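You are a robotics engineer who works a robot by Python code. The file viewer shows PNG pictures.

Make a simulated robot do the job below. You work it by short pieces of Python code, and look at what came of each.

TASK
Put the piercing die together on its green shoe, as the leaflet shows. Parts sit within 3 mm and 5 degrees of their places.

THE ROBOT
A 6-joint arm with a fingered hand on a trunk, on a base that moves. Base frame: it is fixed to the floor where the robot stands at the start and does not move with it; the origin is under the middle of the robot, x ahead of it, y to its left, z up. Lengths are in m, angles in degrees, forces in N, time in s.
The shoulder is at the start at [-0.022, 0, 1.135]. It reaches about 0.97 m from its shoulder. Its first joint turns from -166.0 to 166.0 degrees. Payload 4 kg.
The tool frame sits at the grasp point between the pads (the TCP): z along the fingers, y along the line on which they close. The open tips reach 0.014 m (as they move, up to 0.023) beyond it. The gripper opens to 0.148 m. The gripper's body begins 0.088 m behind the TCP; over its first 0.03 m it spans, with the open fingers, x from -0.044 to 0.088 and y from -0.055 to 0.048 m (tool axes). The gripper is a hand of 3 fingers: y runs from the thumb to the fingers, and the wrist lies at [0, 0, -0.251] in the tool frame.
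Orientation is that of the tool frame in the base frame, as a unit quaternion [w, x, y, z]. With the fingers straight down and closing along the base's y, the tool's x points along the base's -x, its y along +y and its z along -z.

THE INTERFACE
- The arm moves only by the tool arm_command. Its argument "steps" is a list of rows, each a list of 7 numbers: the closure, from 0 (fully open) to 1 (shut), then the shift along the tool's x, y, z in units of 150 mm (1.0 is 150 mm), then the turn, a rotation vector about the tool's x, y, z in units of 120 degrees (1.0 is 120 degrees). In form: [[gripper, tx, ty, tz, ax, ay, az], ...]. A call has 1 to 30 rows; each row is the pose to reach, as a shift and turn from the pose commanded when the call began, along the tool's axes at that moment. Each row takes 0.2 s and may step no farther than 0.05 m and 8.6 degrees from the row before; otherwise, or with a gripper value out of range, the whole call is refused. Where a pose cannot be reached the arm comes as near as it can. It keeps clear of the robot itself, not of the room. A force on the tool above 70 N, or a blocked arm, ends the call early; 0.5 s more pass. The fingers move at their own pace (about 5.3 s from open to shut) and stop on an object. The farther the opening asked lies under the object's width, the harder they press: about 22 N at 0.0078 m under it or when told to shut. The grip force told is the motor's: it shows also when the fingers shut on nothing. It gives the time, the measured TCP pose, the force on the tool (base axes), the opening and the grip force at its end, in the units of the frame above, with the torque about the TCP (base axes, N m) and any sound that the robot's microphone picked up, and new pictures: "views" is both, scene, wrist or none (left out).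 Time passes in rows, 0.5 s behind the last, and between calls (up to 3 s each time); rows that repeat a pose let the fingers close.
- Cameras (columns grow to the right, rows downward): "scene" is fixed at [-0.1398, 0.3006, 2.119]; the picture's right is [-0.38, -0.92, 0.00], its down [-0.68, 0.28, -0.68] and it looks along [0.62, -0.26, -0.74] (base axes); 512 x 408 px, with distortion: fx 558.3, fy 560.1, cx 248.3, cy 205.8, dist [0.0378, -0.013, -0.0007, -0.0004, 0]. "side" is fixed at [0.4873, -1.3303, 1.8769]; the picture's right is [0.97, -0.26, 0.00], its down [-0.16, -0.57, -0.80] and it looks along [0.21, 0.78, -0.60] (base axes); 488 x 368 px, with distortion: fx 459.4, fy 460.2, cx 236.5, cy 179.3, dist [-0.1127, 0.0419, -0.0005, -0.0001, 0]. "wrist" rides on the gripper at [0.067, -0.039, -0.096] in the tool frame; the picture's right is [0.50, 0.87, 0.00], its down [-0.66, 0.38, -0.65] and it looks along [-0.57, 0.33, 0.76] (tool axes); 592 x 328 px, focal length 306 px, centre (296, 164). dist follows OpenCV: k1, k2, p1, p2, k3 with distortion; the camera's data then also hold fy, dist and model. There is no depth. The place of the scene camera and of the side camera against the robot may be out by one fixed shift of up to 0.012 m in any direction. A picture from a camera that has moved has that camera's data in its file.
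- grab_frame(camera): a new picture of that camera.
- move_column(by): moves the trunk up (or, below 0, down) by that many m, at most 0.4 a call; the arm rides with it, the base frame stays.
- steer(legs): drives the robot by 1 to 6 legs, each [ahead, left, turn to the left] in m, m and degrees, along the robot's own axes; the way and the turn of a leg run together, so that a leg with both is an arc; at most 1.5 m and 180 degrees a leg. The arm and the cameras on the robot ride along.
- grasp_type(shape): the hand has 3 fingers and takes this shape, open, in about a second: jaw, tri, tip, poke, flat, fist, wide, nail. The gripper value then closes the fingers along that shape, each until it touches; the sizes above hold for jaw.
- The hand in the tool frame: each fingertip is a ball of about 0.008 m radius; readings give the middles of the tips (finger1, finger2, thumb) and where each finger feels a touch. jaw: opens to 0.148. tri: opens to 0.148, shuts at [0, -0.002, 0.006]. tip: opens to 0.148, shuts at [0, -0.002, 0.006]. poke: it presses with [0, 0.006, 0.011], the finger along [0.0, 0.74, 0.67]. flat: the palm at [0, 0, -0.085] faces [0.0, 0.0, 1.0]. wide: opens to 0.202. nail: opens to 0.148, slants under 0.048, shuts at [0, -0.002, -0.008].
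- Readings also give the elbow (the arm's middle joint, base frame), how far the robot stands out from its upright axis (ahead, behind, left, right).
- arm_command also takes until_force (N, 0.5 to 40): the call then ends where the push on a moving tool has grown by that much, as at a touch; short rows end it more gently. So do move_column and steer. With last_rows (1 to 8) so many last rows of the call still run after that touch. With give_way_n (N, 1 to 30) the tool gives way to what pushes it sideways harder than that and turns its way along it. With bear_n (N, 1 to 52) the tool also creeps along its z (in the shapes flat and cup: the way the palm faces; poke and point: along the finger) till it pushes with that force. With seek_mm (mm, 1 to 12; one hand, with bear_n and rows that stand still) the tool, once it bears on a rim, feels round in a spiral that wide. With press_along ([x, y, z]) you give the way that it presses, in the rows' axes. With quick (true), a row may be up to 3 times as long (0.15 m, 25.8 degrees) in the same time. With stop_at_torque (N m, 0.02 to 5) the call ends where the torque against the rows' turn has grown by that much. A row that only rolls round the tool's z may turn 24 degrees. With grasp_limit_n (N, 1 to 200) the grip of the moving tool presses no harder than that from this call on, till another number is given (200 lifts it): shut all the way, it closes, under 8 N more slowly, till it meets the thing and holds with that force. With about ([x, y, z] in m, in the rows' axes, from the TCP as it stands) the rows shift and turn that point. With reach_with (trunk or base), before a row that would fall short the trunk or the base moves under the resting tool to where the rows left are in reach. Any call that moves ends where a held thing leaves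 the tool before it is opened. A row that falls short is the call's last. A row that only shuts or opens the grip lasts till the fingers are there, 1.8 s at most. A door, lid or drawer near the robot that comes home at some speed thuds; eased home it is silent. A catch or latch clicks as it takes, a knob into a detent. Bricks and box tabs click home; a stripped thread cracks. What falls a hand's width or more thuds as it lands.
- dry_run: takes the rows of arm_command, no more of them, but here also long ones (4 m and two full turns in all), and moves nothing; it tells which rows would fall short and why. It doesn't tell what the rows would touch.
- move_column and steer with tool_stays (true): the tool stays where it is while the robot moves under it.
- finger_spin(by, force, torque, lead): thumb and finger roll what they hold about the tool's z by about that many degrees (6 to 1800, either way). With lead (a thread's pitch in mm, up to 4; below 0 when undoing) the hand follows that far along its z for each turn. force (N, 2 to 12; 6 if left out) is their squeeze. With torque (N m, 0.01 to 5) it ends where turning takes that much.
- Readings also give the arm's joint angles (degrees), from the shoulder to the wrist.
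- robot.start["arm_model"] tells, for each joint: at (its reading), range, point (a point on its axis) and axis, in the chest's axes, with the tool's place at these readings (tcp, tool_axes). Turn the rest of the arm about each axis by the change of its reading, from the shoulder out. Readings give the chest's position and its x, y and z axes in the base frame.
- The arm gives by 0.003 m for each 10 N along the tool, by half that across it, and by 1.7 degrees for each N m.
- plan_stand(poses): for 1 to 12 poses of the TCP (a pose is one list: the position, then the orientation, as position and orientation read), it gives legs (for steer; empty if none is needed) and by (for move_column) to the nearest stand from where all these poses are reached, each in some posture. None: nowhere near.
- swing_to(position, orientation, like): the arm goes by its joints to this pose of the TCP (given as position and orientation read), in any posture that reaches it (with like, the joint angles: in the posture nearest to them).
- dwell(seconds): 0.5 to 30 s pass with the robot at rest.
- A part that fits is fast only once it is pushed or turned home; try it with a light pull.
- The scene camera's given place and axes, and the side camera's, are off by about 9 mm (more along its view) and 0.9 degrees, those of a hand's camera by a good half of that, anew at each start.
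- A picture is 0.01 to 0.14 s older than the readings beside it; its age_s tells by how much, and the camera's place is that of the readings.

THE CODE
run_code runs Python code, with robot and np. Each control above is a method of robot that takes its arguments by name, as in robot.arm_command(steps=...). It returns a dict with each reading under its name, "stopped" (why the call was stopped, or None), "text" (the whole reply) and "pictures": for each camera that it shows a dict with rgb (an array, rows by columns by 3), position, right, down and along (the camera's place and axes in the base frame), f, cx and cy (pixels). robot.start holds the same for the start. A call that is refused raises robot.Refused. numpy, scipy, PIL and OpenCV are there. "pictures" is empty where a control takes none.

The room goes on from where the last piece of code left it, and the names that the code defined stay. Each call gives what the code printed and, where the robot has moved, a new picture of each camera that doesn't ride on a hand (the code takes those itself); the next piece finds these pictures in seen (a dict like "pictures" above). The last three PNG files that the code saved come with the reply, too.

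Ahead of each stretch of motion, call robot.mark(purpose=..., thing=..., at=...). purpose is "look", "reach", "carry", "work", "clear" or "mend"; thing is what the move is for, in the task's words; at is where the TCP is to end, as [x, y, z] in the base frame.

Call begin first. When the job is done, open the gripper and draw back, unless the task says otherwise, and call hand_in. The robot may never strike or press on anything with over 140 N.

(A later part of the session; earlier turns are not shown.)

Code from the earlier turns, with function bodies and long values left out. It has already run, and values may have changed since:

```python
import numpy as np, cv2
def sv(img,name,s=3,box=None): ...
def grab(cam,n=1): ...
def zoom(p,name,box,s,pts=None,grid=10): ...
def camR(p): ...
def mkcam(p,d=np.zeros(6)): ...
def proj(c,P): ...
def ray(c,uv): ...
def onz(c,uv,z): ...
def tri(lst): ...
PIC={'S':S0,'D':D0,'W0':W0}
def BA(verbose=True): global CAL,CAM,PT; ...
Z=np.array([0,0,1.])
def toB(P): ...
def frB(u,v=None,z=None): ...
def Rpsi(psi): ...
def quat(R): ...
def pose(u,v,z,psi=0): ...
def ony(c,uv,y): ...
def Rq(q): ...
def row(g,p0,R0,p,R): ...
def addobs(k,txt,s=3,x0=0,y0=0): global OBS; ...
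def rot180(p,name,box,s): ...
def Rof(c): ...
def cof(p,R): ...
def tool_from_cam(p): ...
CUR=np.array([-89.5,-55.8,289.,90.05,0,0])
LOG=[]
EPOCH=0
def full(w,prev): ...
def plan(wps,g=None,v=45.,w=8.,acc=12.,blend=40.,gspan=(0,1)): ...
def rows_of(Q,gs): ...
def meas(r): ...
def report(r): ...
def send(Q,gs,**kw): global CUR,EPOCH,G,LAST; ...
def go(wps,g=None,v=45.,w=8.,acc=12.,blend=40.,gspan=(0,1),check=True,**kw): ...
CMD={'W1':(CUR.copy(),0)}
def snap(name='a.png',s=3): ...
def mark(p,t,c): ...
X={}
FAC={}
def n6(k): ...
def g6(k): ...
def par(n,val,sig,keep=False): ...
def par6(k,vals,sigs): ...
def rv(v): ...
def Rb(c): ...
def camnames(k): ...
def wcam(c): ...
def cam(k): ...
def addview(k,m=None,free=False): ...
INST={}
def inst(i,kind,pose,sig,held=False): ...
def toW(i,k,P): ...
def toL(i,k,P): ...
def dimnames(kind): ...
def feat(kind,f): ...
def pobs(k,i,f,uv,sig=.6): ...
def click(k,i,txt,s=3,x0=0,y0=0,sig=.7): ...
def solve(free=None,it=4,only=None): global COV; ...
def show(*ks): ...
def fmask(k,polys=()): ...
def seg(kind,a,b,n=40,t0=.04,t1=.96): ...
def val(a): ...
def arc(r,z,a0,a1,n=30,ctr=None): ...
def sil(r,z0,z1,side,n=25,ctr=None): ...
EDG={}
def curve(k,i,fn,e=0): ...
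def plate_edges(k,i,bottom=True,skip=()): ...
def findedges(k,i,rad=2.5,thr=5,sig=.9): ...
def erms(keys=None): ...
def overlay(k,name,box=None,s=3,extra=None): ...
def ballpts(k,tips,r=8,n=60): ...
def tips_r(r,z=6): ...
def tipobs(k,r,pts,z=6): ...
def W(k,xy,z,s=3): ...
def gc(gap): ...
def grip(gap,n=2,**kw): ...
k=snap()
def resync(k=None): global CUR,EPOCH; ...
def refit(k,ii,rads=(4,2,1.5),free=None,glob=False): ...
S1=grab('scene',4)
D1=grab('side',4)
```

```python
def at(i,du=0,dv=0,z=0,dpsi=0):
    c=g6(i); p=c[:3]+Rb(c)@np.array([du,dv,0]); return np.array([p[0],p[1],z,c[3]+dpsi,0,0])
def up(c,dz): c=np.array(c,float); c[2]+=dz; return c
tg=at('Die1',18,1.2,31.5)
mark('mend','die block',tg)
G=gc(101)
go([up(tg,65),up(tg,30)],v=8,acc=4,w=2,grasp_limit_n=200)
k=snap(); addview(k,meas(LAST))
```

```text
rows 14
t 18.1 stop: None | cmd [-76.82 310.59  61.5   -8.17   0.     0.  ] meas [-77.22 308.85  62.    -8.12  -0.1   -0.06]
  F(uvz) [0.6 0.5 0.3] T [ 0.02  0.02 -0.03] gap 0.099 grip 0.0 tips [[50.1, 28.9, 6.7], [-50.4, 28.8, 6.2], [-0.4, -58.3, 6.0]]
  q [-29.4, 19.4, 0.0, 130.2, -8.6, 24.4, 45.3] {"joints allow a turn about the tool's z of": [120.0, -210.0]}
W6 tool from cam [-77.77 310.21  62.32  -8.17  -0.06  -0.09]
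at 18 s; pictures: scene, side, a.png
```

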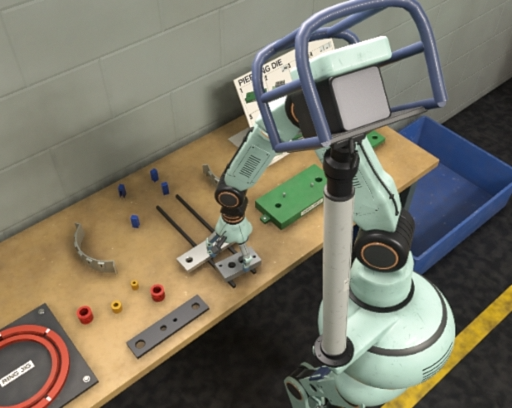

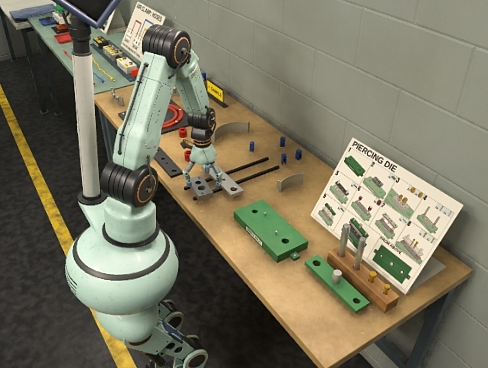

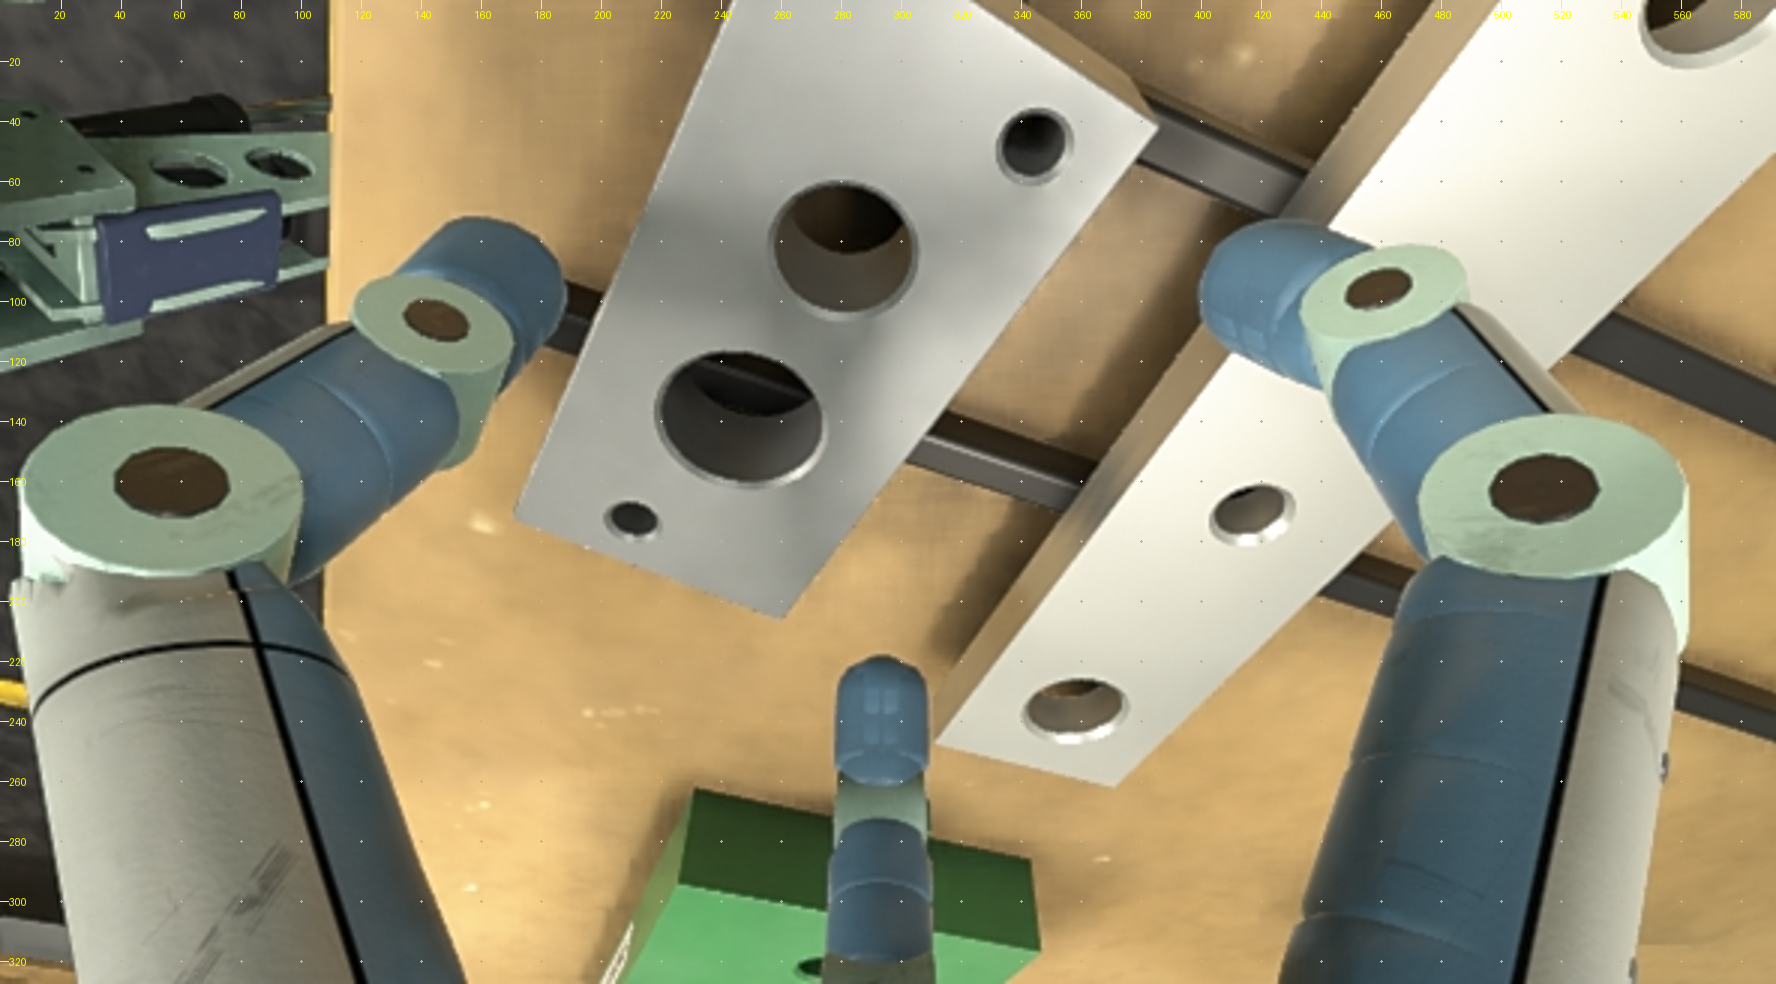

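```python
click('W6','Die1','RN 513,517;RF 783,619;LF 1160,127;dL 1035,146;hL 844,250;hR 741,419;dR 633,521')
click('W6','Hol0','RN 935,742;RF 1115,787;hR 1253,515;pR 1076,711')
solve(free=n6('W6')+n6('Die1'))
for i in ['Die1','Hol0','Shoe']: EDG[('W6',i)]=plate_edges('W6',i)
refit('W6',['Die1','Hol0','Shoe'],free=n6('Die1'),glob=True)
show('Die1','W6','ep1')
def off(k): 
    d=g6(k)-CMD[k][0]; d[4:]=0; return d
tg=at('Die1',18,1.2,X['Die1.z']-6.2)-off('W6'); print(tg)
go([up(tg,20),tg],v=12,acc=5,blend=8)
grip(0,n=3)
k=snap(); addview(k,meas(LAST))
```

```text
W6 Die1 124 med 0.20 | W6 Hol0 125 med 0.05 | W6 Shoe 73 med 0.20 | 
Die1 u=-94.91(0.36) v=311.86(0.40) z=37.85(0.68) psi=-8.15(0.11) tu=-0.00(0.03) tv=0.00(0.03)
W6 u=-77.24(0.30) v=310.05(0.33) z=61.74(0.32) psi=-8.14(0.04) tu=-0.06(0.05) tv=-0.06(0.06)
ep1 u=-0.39(0.39) v=-0.50(0.41) z=0.23(0.45) psi=0.01(0.06) tu=-0.01(0.08) tv=-0.01(0.08)
[-76.5047 311.0339  31.4032  -8.1834   0.       0.    ]
rows 5
t 19.5 stop: None | cmd [-76.5  311.03  31.4   -8.18   0.     0.  ] meas [-75.5  309.68  33.2   -8.12   0.03  -0.25]
  F(uvz) [-0.7  1.1  3.2] T [ 0.09 -0.1   0.  ] gap 0.0988 grip 0.1 tips [[50.1, 28.9, 6.7], [-50.4, 28.8, 6.2], [-0.4, -58.3, 6.0]]
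  q [-29.2, 23.8, 0.0, 130.3, -10.3, 19.8, 46.8] {'touch': [[0.0521, 0.0288, 0.0154], None, None], "joints allow a turn about the tool's z of": [120.0, -220.0]}
t 24.4 stop: None | cmd [-76.5  311.03  31.4   -8.18   0.     0.  ] meas [-75.34 305.12  31.3   -8.44  -0.47   0.11]
  F(uvz) [  5.8 -15.2  -1. ] T [-0.15 -0.01 -0.2 ] gap 0.0572 grip 21.6 tips [[3.4, 14.7, 2.1], [-23.9, 13.7, 5.9], [0.8, -51.5, 5.3]]
  q [-28.9, 24.1, 0.0, 130.2, -11.0, 20.3, 47.6] {'mean force': [2.08, -2.03, 0.52], 'touch': [[0.0025, 0.0104, 0.0016], [-0.0207, 0.0165, 0.0133], [-0.0003, -0.0464, 0.0057]], "joints allow a turn about the tool's z of": [120.0, -220.0]}
W7 tool from cam [-75.51 306.87  31.69  -8.44  -0.47   0.2 ]
at 24 s; pictures: scene, side, a.png
```

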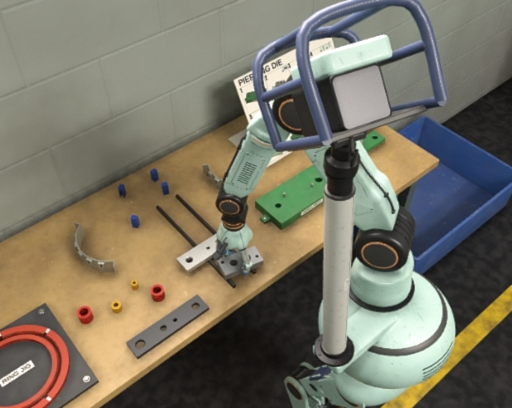

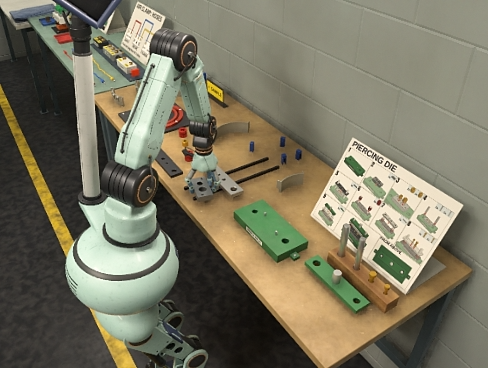

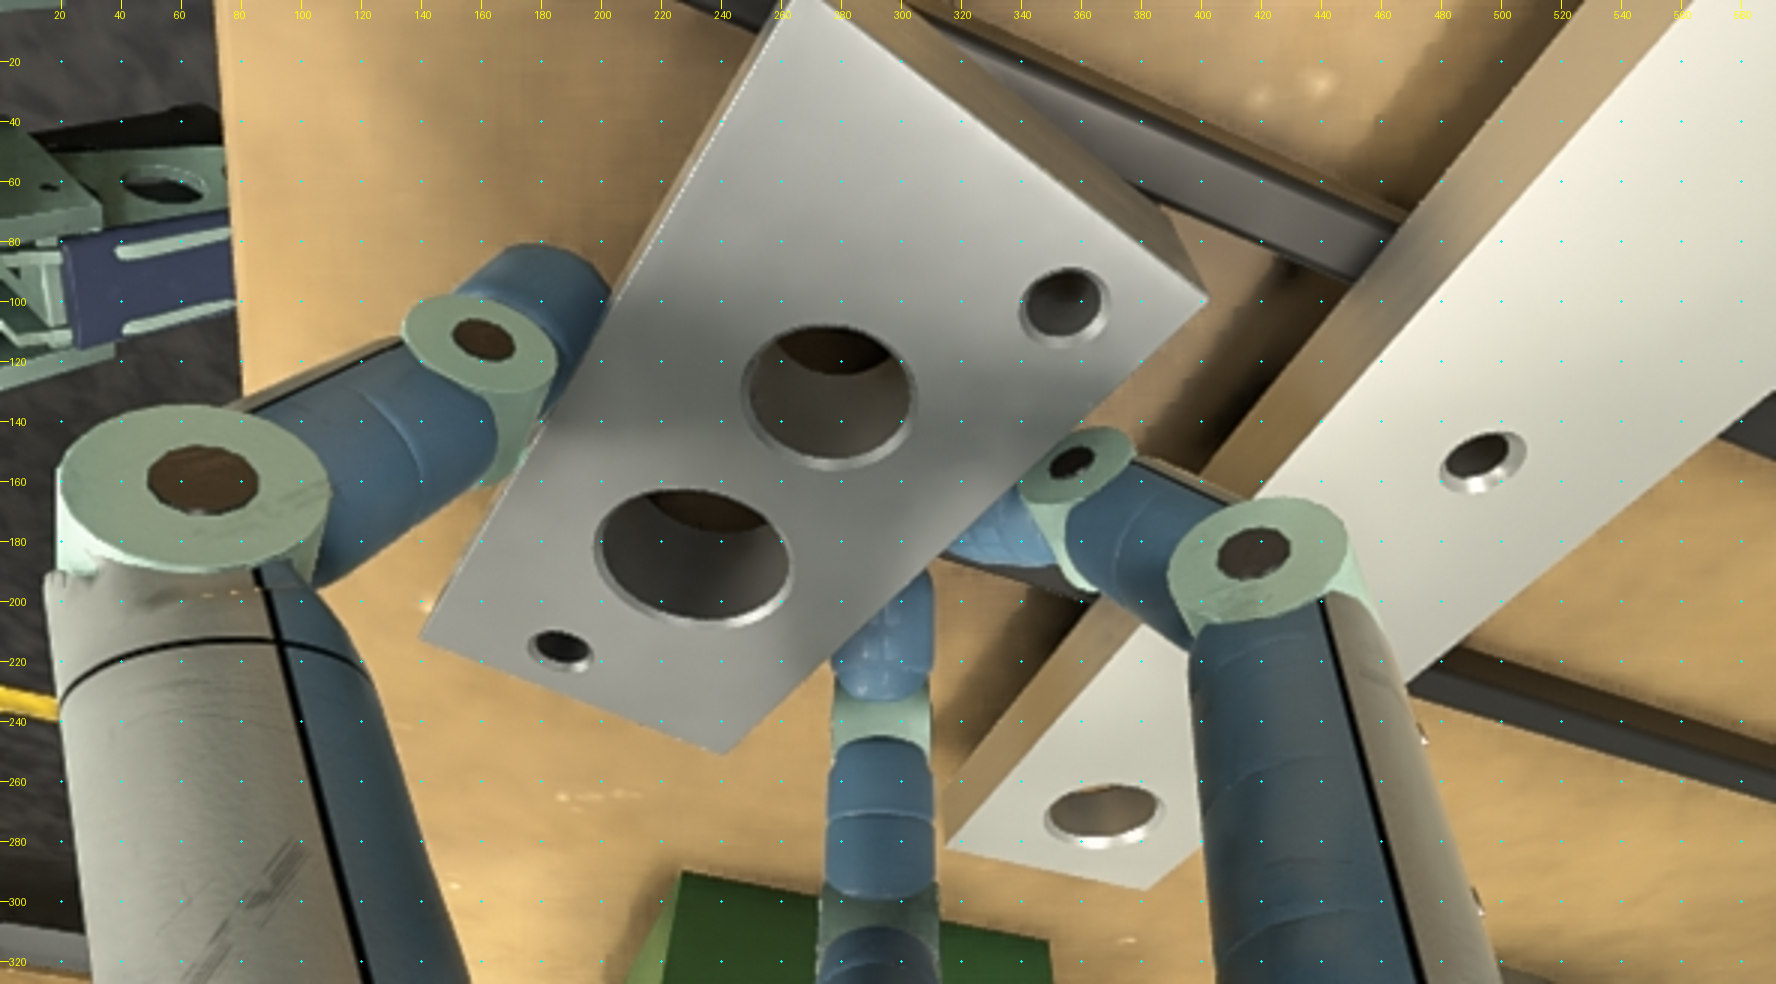

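```python
FAC.pop('cmd:W7')
inst('Die2','die',[-97,303,37.5,-15,0,0],[20,20,10,20,3,3])
click('W7','Die2','RN 419,637;RF 724,755;LF 1210,298;dL 1065,306;hL 829,397;hR 695,558;dR 561,650')
click('W7','Hol0','RN 945,847;RF 1146,890;hR 1483,462;pR 1105,817')
solve(free=n6('W7')+n6('Die2'))
for i in ['Die2','Hol0','Shoe']: EDG[('W7',i)]=plate_edges('W7',i)
refit('W7',['Die2','Hol0','Shoe'],free=n6('Die2'))
show('Die2','W7')
print('left rail',W('W7',[(1130,183),(1345,278),(1392,232),(960,50)],X['Die0.z']-22))
print('right rail',W('W6',[(910,455),(928,430),(1062,512),(1080,490)],X['Die0.z']-22))
print(toL('Die2','W7',g6('W7')[:3]))
```

```text
W7 Die2 103 med 0.10 | W7 Hol0 112 med 0.10 | W7 Shoe 30 med 0.21 | 
Die2 u=-94.02(0.18) v=303.25(0.38) z=37.69(0.29) psi=-13.89(0.09) tu=-0.25(0.19) tv=0.00(0.28)
W7 u=-75.86(0.17) v=305.84(0.36) z=31.42(0.22) psi=-8.48(0.04) tu=-0.46(0.05) tv=0.15(0.06)
left rail [[-60.5957 354.7304  16.1541]
 [-25.7898 354.2132  16.1541]
 [-24.5385 362.0429  16.1541]
 [-87.7632 361.1412  16.1541]]
right rail [[-61.1209 284.8773  16.1541]
 [-60.282  292.0878  16.1541]
 [-24.7603 282.9035  16.1541]
 [-24.3082 289.8123  16.1541]]
[[16.9983  6.9024 -6.2523]]
at 24 s; pictures: none, as the robot has not moved
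```

```python
tg=at('Die2',0,5,X['Die2.z']-4.0,-90)
mark('mend','die block',tg)
grip(98,n=2)
go([up(CUR,32),up(tg,32)],g=gc(116),v=25,acc=8,blend=10,gspan=(.25,.9))
k=snap(); addview(k,meas(LAST))
```

```text
t 26.6 stop: None | cmd [-76.5  311.03  31.4   -8.18   0.     0.  ] meas [-75.13 305.48  31.9   -8.6   -0.32   0.07]
  F(uvz) [ 1.3 -3.3  0.5] T [ 0.04 -0.08 -0.16] gap 0.0988 grip 0.1 tips [[47.8, 28.6, 6.4], [-49.0, 28.4, 6.3], [0.0, -57.2, 6.5]]
  q [-28.8, 23.9, 0.0, 130.3, -10.8, 20.1, 47.4] {'mean force': [2.39, -2.81, 0.62], 'touch': [[0.0528, 0.027, 0.0142], None, None], "joints allow a turn about the tool's z of": [120.0, -220.0]}
rows 16
t 30.1 stop: None | cmd [ -92.81  308.1    65.69 -103.89    0.      0.  ] meas [ -92.57  307.63   65.4  -103.99   -0.06   -0.22]
  F(uvz) [-1.  -0.7 -0.3] T [-0.05  0.01  0.01] gap 0.1163 grip 0.0 tips [[57.1, 33.1, 7.0], [-56.8, 32.7, 5.8], [0.3, -66.4, 5.3]]
  q [-30.5, 17.6, 0.0, 132.9, -9.2, 23.6, 142.8] {"joints allow a turn about the tool's z of": [30.0, -310.0]}
W8 tool from cam [ -92.29  309.25   65.1  -103.99   -0.11   -0.11]
at 30 s; pictures: scene, side, a.png
```

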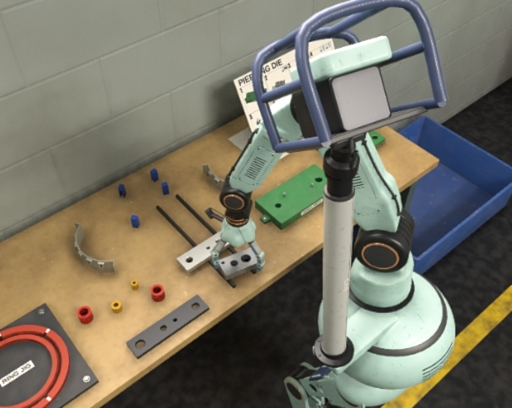

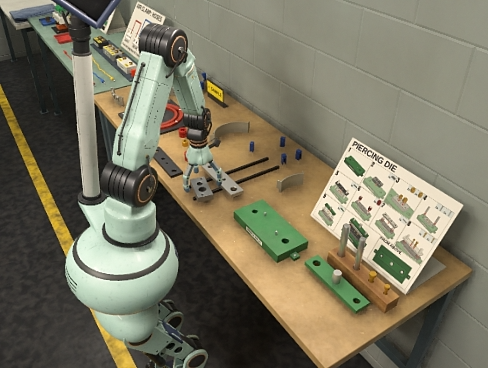

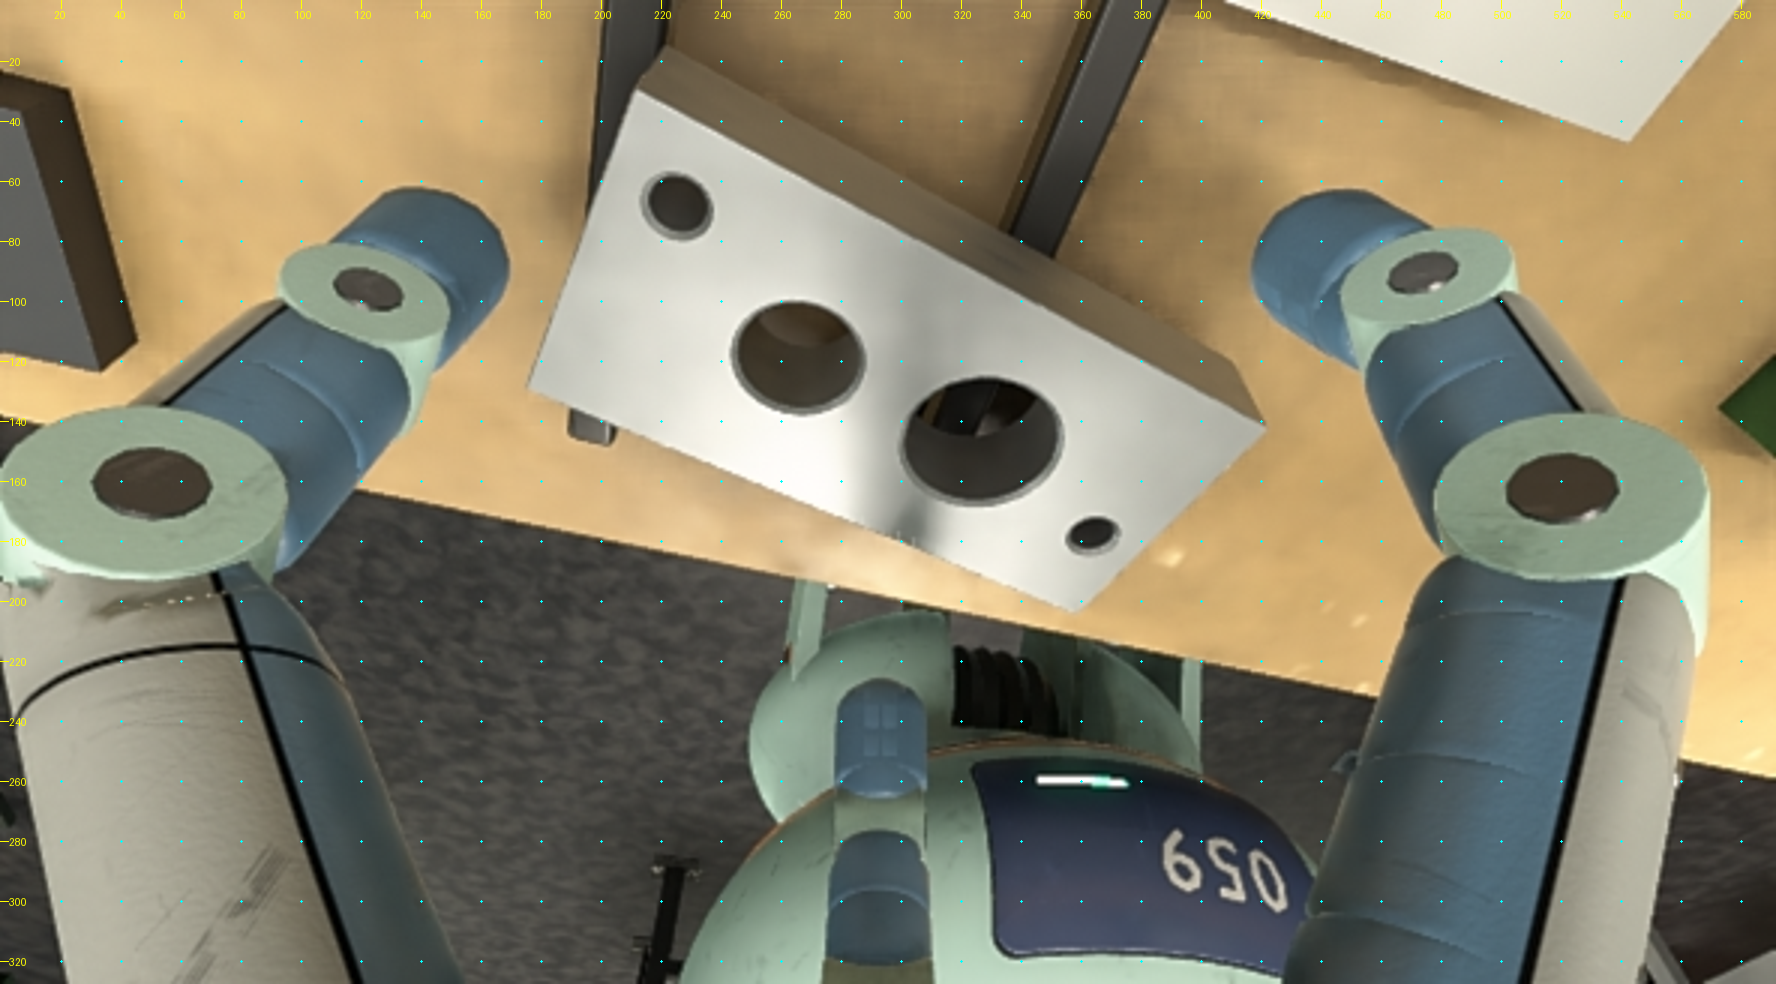

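```python
inst('Die3','die',[-94,303,37.8,-14,0,0],[20,20,10,20,.03,.03])
def same(a,b,d=0,sig=.1): FAC['same:%s:%s'%(a,b)]=([a,b],lambda:np.array([(X[a]-X[b]-d)/sig]),False)
same('Die3.z','Die0.z'); same('Die1.z','Die0.z')
click('W8','Die3','LN 526,388;LF 636,89;RF 1268,428;RN 1078,612;dL 677,206;hL 798,358;hR 981,442;dR 1092,536')
click('W8','Hol0','RN 1630,142')
solve(free=n6('W8')+n6('Die3'))
for i in ['Die3','Hol0','Str0']: EDG[('W8',i)]=plate_edges('W8',i)
refit('W8',['Die3','Hol0','Str0'],free=n6('Die3'),glob=True)
show('calW','Die3','W8','ep1','Shoe','die','str','Str0','g')
overlay('W8','a.png')
```

```text
W8 Die3 187 med 0.14 | W8 Hol0 21 med 0.08 | W8 Str0 43 med 0.19 | 
calW u=0.95(0.25) v=-3.37(0.37) z=-10.59(0.50) psi=0.29(0.05) tu=0.02(0.05) tv=-0.39(0.06)
Die3 u=-95.40(0.31) v=303.59(0.34) z=38.21(0.61) psi=-12.98(0.11) tu=-0.00(0.03) tv=-0.01(0.03)
W8 u=-91.96(0.38) v=308.30(0.35) z=65.59(0.27) psi=-103.95(0.05) tu=-0.05(0.06) tv=-0.12(0.06)
ep1 u=-0.27(0.36) v=-0.30(0.36) z=0.14(0.37) psi=-0.01(0.06) tu=-0.02(0.07) tv=-0.03(0.07)
Shoe u=-8.02(0.40) v=3.78(0.38) z=35.74(0.62) psi=0.09(0.08) tu=0.00(0.03) tv=-0.00(0.03)
die L=114.96(0.22) W=55.64(0.11) T=21.44(0.22)
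str L=218.91(0.56) W=51.48(0.38) T=11.47(0.22)
Str0 u=-120.93(0.54) v=561.06(0.51) z=16.37(0.66) psi=180.08(0.15) tu=-0.00(0.03) tv=0.00(0.03)
g p=84.69(0.21) hL=20.29(0.16) hR=-15.69(0.17) dLu=15.06(0.14) dRu=-8.02(0.15) dv=46.89(0.13) dH=13.74(0.39)
at 30 s; pictures: a.png
```

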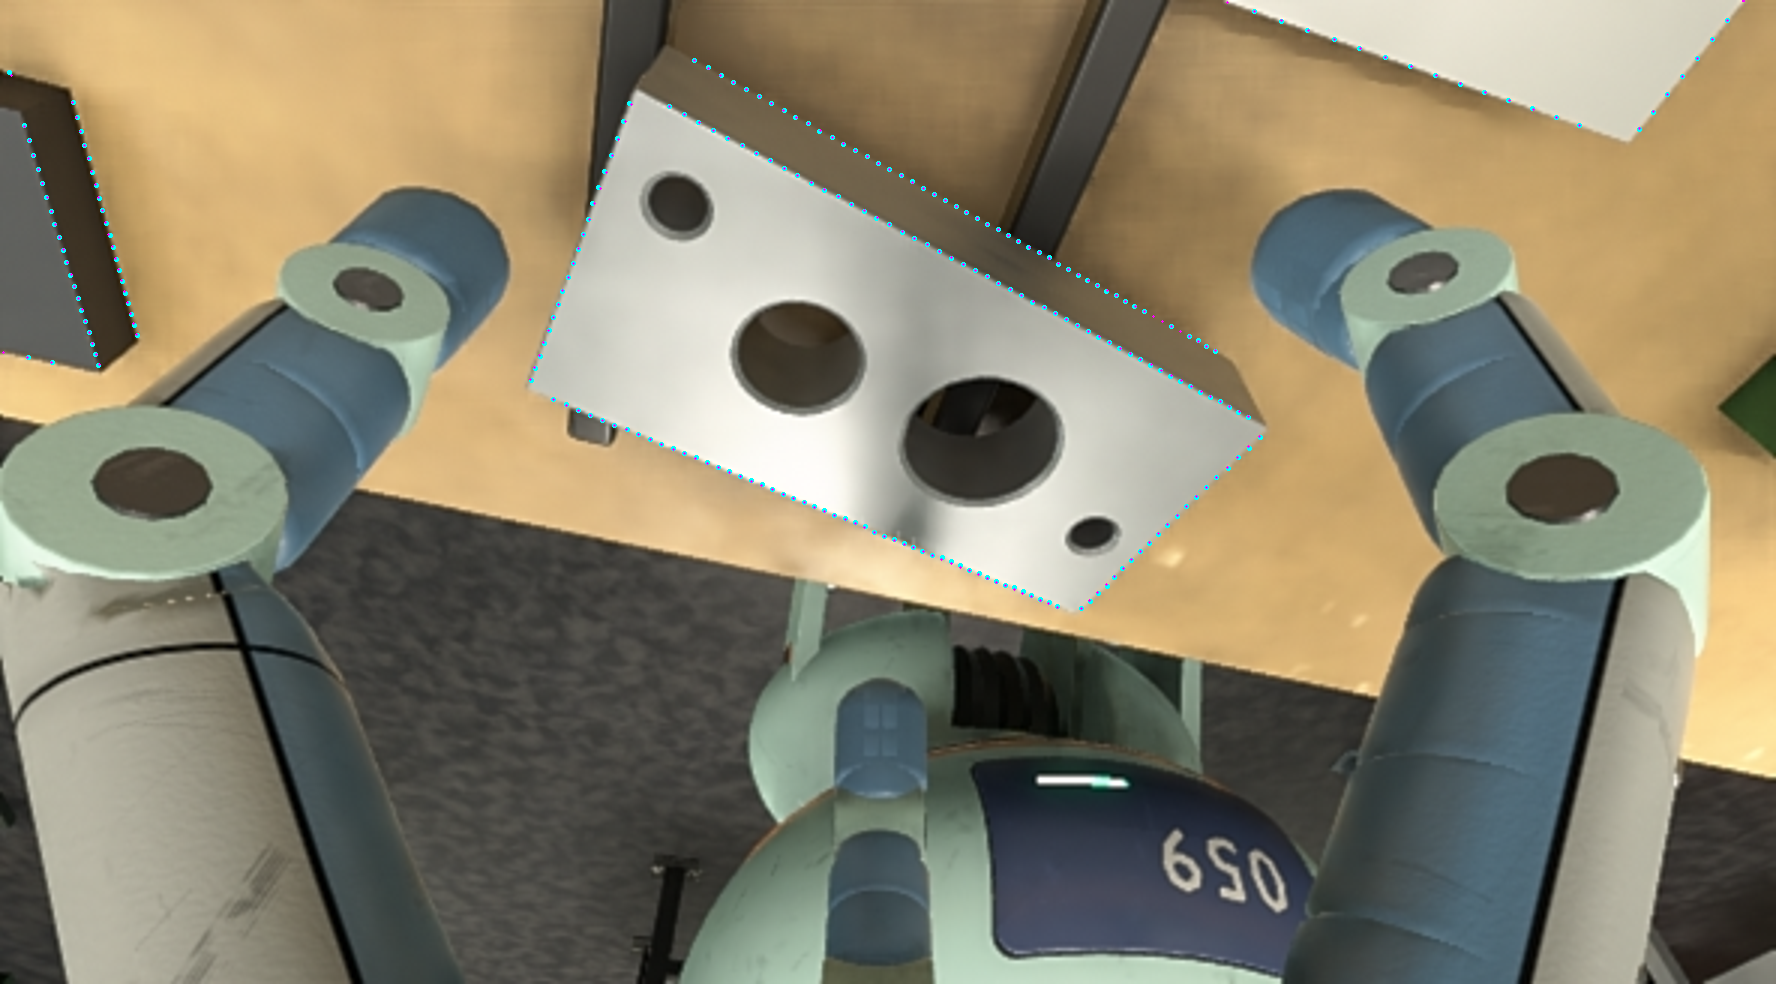

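```python
tg=at('Die3',0,5,X['Die3.z']-4.2,-90)-off('W8'); print(tg)
go([up(tg,20),tg],v=12,acc=5,blend=8)
grip(0,n=3,grasp_limit_n=18)
k=snap(); addview(k,meas(LAST),free=True)
```

```text
[ -95.1262  308.2711   34.1144 -102.9201    0.        0.    ]
rows 5
t 31.4 stop: None | cmd [ -95.13  308.27   34.11 -102.92    0.      0.  ] meas [ -94.37  307.56   35.   -103.07   -0.03   -0.11]
  F(uvz) [-0.3  0.1 -0.2] T [-0.03 -0.01  0.  ] gap 0.1163 grip 0.1 tips [[57.1, 33.1, 7.0], [-56.8, 32.7, 5.8], [0.3, -66.4, 5.3]]
  q [-30.3, 22.2, 0.0, 133.5, -11.5, 18.5, 144.2] {"joints allow a turn about the tool's z of": [30.0, -310.0]}
t 34.8 stop: None | cmd [ -95.13  308.27   34.11 -102.92    0.      0.  ] meas [ -95.32  307.54   33.5  -103.07   -0.03   -0.11]
  F(uvz) [-0.   2.2  0.9] T [-0.03  0.02 -0.04] gap 0.0747 grip 17.9 tips [[34.1, 16.5, 5.2], [-32.2, 15.8, 5.1], [0.1, -53.8, 6.1]]
  q [-30.4, 22.3, 0.0, 133.4, -11.6, 18.5, 144.3] {'mean force': [-0.01, 0.43, 0.19], 'touch': [[0.0288, 0.0166, 0.0047], [-0.0274, 0.0158, 0.0053], [0.0001, -0.0492, 0.0063]], "joints allow a turn about the tool's z of": [30.0, -310.0]}
W9 tool from cam [ -95.04  308.51   34.85 -103.1    -0.07   -0.14]
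at 35 s; pictures: scene, side, a.png
```

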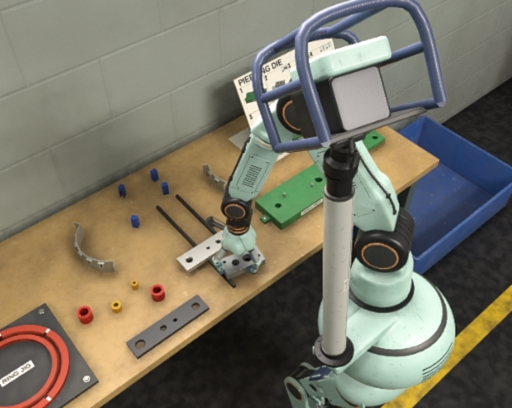

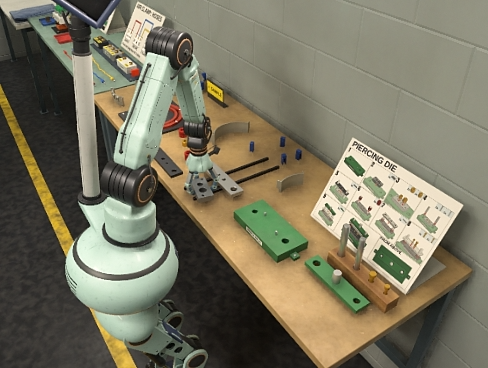

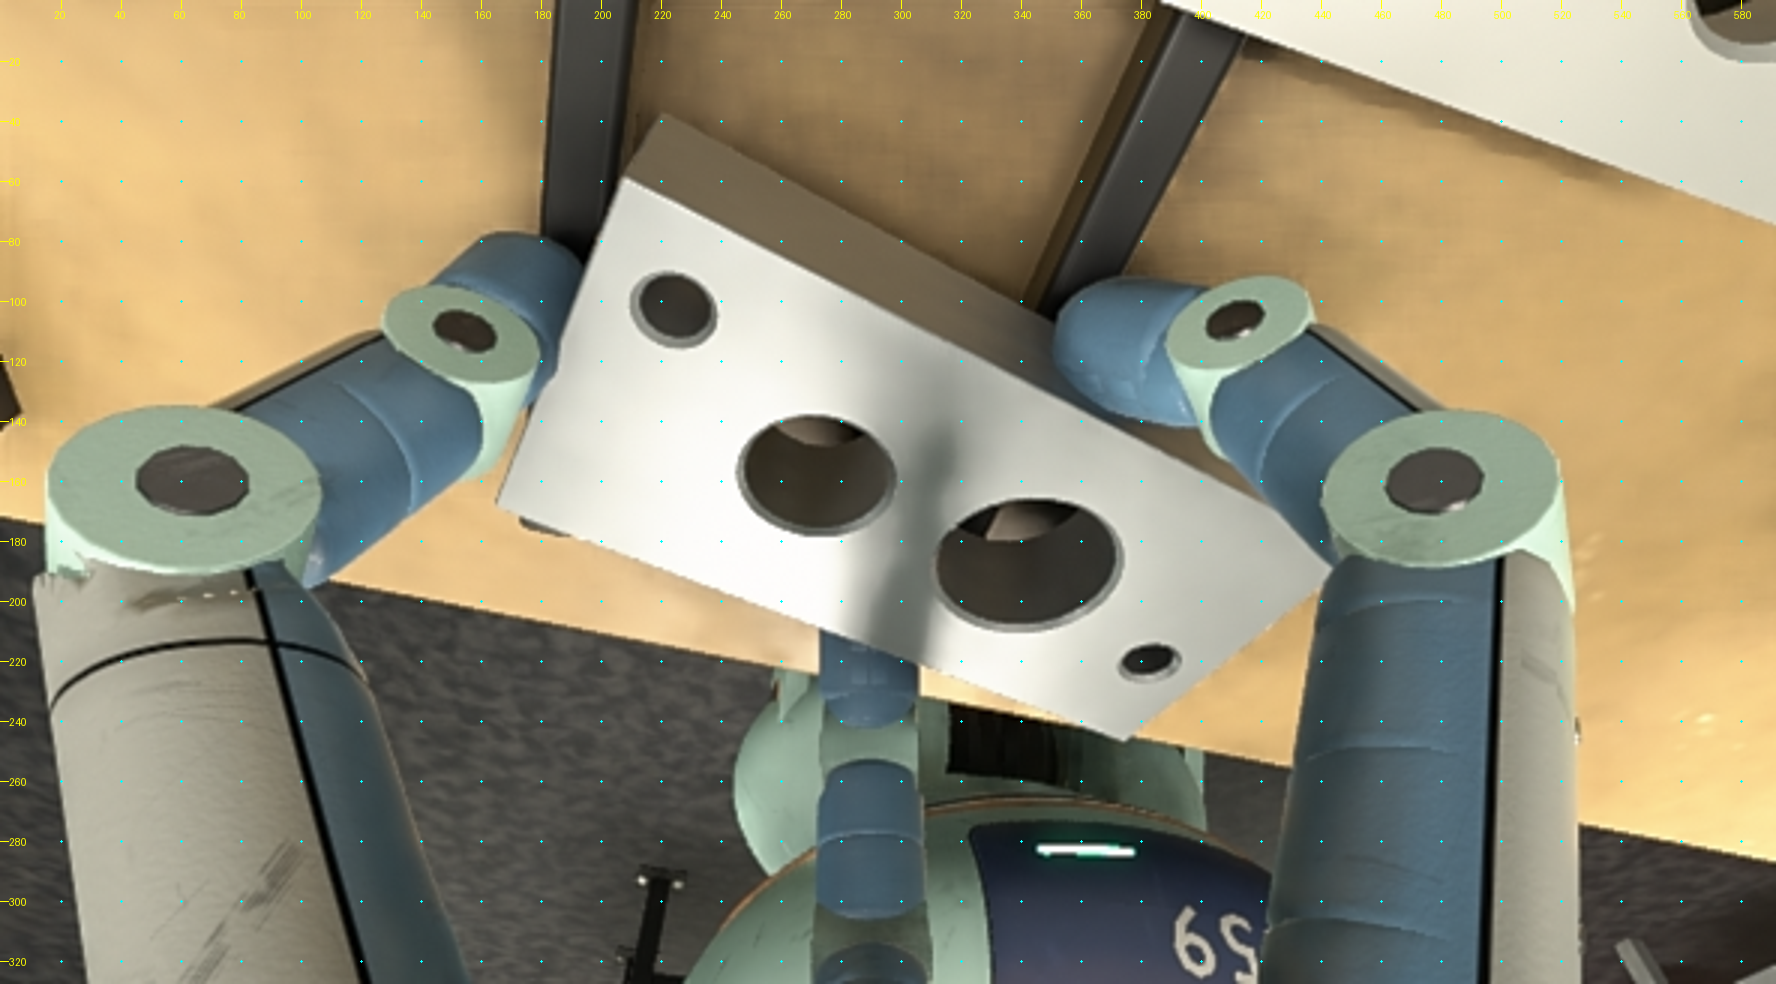

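```python
mark('carry','die block',(-8,12,54))
r=go([up(CUR,9)],v=3,acc=2)
k=snap(); addview(k,meas(LAST),free=True)
```

```text
rows 5
t 36.3 stop: None | cmd [ -95.13  308.27   43.11 -102.92    0.      0.  ] meas [ -94.75  307.36   41.   -103.07    0.19   -0.17]
  F(uvz) [ 0.   0.4 -9.5] T [ 0.12 -0.02 -0.02] gap 0.0719 grip 18.1 tips [[33.8, 20.1, 5.9], [-31.8, 19.3, 6.0], [0.4, -50.1, 5.5]]
  q [-30.2, 21.1, 0.0, 133.5, -10.6, 19.3, 143.1] {'touch': [[0.0295, 0.0203, 0.0058], [-0.0265, 0.0193, 0.0059], [-0.0003, -0.0446, 0.0059]], "joints allow a turn about the tool's z of": [30.0, -310.0]}
W10 tool from cam [ -93.67  308.37   40.07 -103.09    0.22   -0.19]
at 36 s; pictures: scene, side, a.png
```

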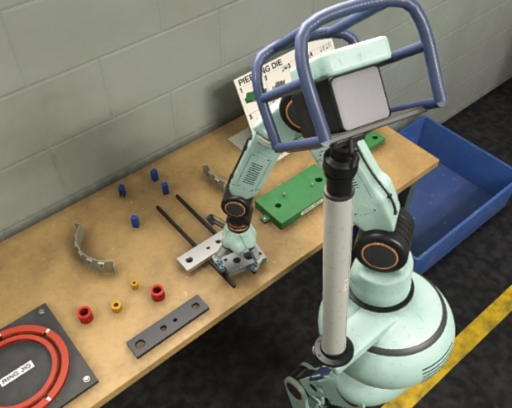

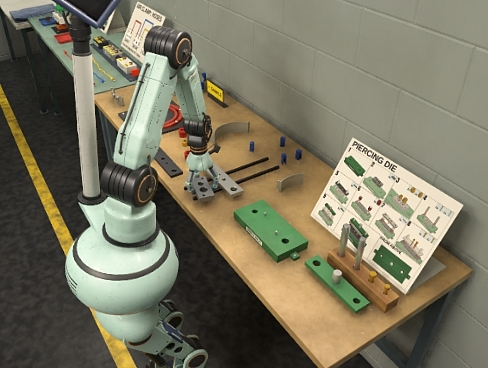

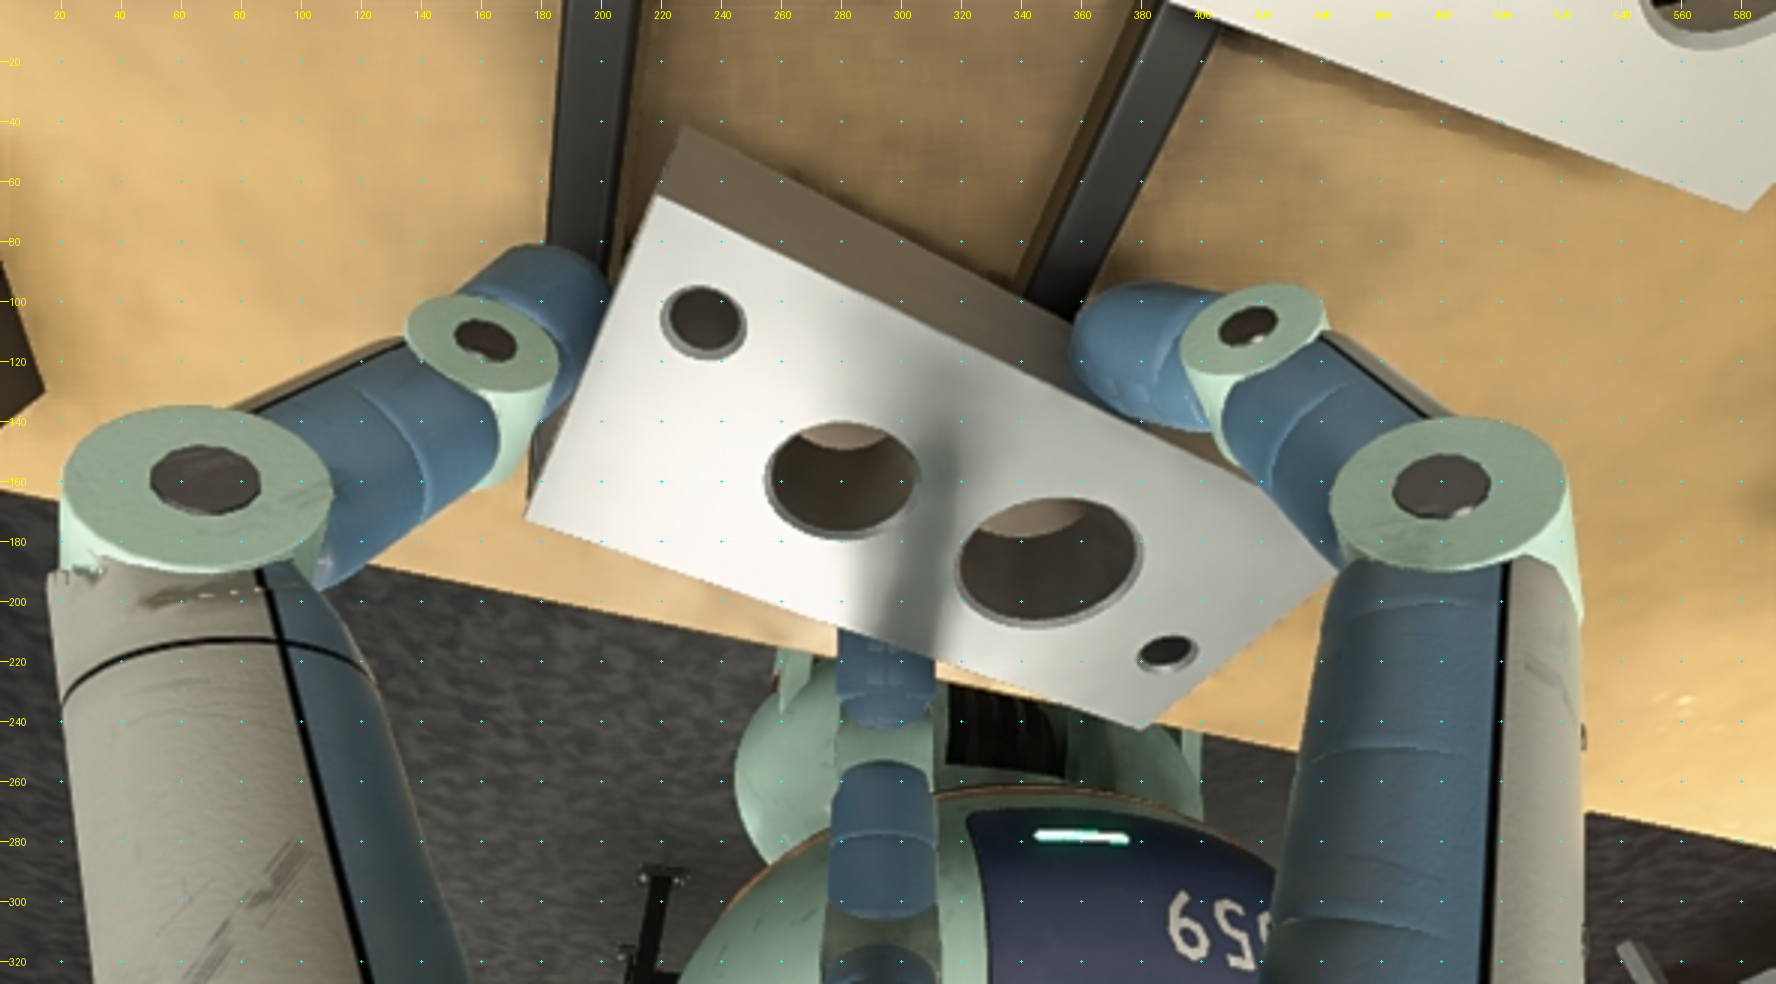

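```python
inst('DieH9','die',[8,0,4,90,0,0],[20,20,10,20,5,5],held=True)
click('W9','DieH9','LN 495,503;LF 622,177;RN 1126,742;dL 674,309;hL 817,475;hR 1028,564;dR 1150,662')
inst('DieH10','die',[12,0,4,90,0,0],[20,20,10,20,5,5],held=True)
click('W10','DieH10','LN 524,517;LF 656,194;RN 1144,730;dL 704,322;hL 843,481;hR 1048,562;dR 1168,653')
for k,i in [('W9','DieH9'),('W10','DieH10')]:
    solve(free=n6(i)); EDG[(k,i)]=plate_edges(k,i); EDG[(k,'Hol0')]=plate_edges(k,'Hol0')
    refit(k,[i,'Hol0'],free=n6(i)); show(i,k)
```

```text
W9 DieH9 137 med 0.15 | W9 Hol0 19 med 0.08 | 
DieH9 u=9.54(0.09) v=-0.01(0.10) z=3.17(0.16) psi=90.65(0.12) tu=0.10(0.17) tv=-0.20(0.17)
W9 u=-93.95(0.11) v=308.03(0.65) z=34.02(0.64) psi=-103.09(0.06) tu=-0.05(0.06) tv=-0.12(0.06)
W10 DieH10 131 med 0.11 | W10 Hol0 18 med 0.06 | 
DieH10 u=13.46(0.08) v=0.57(0.11) z=1.75(0.17) psi=91.11(0.12) tu=-0.00(0.17) tv=1.58(0.16)
W10 u=-93.36(0.12) v=307.87(0.65) z=40.43(0.64) psi=-103.08(0.06) tu=0.20(0.06) tv=-0.18(0.06)
at 36 s; pictures: none, as the robot has not moved
```

```python
def c_from(p,R,near=0):
    zt=R[:,2]; ax=np.cross(Z,zt); s=np.linalg.norm(ax); ax=np.degrees(ax*(np.arcsin(s)/s if s>1e-9 else 1)); R2=rv(ax).T@R
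    psi=np.degrees(np.arctan2(R2[1,0],R2[0,0])); psi+=360*np.round((near-psi)/360)
    return np.r_[p,psi,ax[:2]]
def hand_for(i,target,near=None):
    l=g6(i); t=np.array(target,float); R=Rb(t)@Rb(l).T; return c_from(t[:3]-R@l[:3],R,CUR[3] if near is None else near)
def world(i,k):
    l=g6(i); h=g6(k); return c_from(h[:3]+Rb(h)@l[:3],Rb(h)@Rb(l))
def track(k,prev,new,others=(),rads=(8,5,3,2,1.5),sig=[20,20,10,20,5,5],mk=None):
    inst(new,INST[prev][0],g6(prev),sig,held=INST[prev][1]); EDG[(k,new)]=(mk or plate_edges)(k,new)
    for o in others:
        if (k,o) not in EDG: EDG[(k,o)]=plate_edges(k,o)
    refit(k,[new]+list(others),rads=rads,free=n6(new)); show(new,k)
LAST=robot.dwell(seconds=0.5); report(LAST)
k=snap(None); addview(k,meas(LAST),free=True); track(k,'DieH10','DieH11')
d=g6('DieH11')-g6('DieH10'); print(d)
if abs(d[2])<.3:
    sh=g6('Shoe'); tg=hand_for('DieH11',[sh[0],sh[1],sh[2]+14+22+9,sh[3],0,0]); tg[2]+=2.7; print(tg)
    mark('carry','die block',up(tg,-25))
    r=go([up(CUR,55),up(tg,20),tg],v=30,acc=6,blend=30)
    k=snap(); addview(k,meas(LAST),free=True)
```

```text
t 36.8 stop: None | cmd [ -95.13  308.27   43.11 -102.92    0.      0.  ] meas [ -94.75  307.36   40.9  -103.07    0.19   -0.17]
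  F(uvz) [ 0.2  0.2 -8.4] T [ 0.1  -0.01  0.  ] gap 0.0715 grip 17.6 tips [[33.8, 20.1, 5.9], [-31.3, 20.1, 5.1], [0.4, -50.1, 5.5]]
  q [-30.2, 21.2, 0.0, 133.5, -10.6, 19.3, 143.1] {'mean force': [0.14, -0.14, -9.21], 'touch': [[0.0283, 0.0204, 0.0058], [-0.0263, 0.0202, 0.0062], [-0.0002, -0.0458, 0.0062]]}
W11 tool from cam [ -93.69  308.36   39.89 -103.09    0.21   -0.18]
W11 DieH11 131 med 0.10 | 
DieH11 u=14.04(0.09) v=0.52(0.12) z=1.49(0.18) psi=90.98(0.14) tu=0.00(0.18) tv=1.67(0.18)
W11 u=-94.22(0.65) v=307.86(0.65) z=40.39(0.65) psi=-103.08(0.06) tu=0.20(0.06) tv=-0.17(0.06)
[ 0.5824 -0.0481 -0.252  -0.129   0.0043  0.091 ]
[ -8.3168  17.7731  81.537  -90.8933  -1.6736   0.028 ]
rows 17
t 40.5 stop: None | cmd [ -8.32  17.77  81.54 -90.89  -1.67   0.03] meas [ -7.15  16.14  79.7  -90.76  -1.58   0.25]
  F(uvz) [ 0.7  0.9 -9.4] T [0.1  0.02 0.  ] gap 0.0714 grip 18.2 tips [[34.3, 20.6, 6.0], [-32.1, 19.9, 6.1], [0.4, -50.1, 5.5]]
  q [15.3, 19.5, 0.0, 123.1, 0.5, 30.3, 75.3] {'touch': [[0.0291, 0.0206, 0.0056], [-0.0271, 0.0195, 0.0059], [-0.0004, -0.0439, 0.0057]], "joints allow a turn about the tool's z of": [90.0, -240.0]}
W12 tool from cam [ -6.69  16.73  79.97 -90.86  -1.68   0.1 ]
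at 41 s; pictures: scene, side, a.png
```

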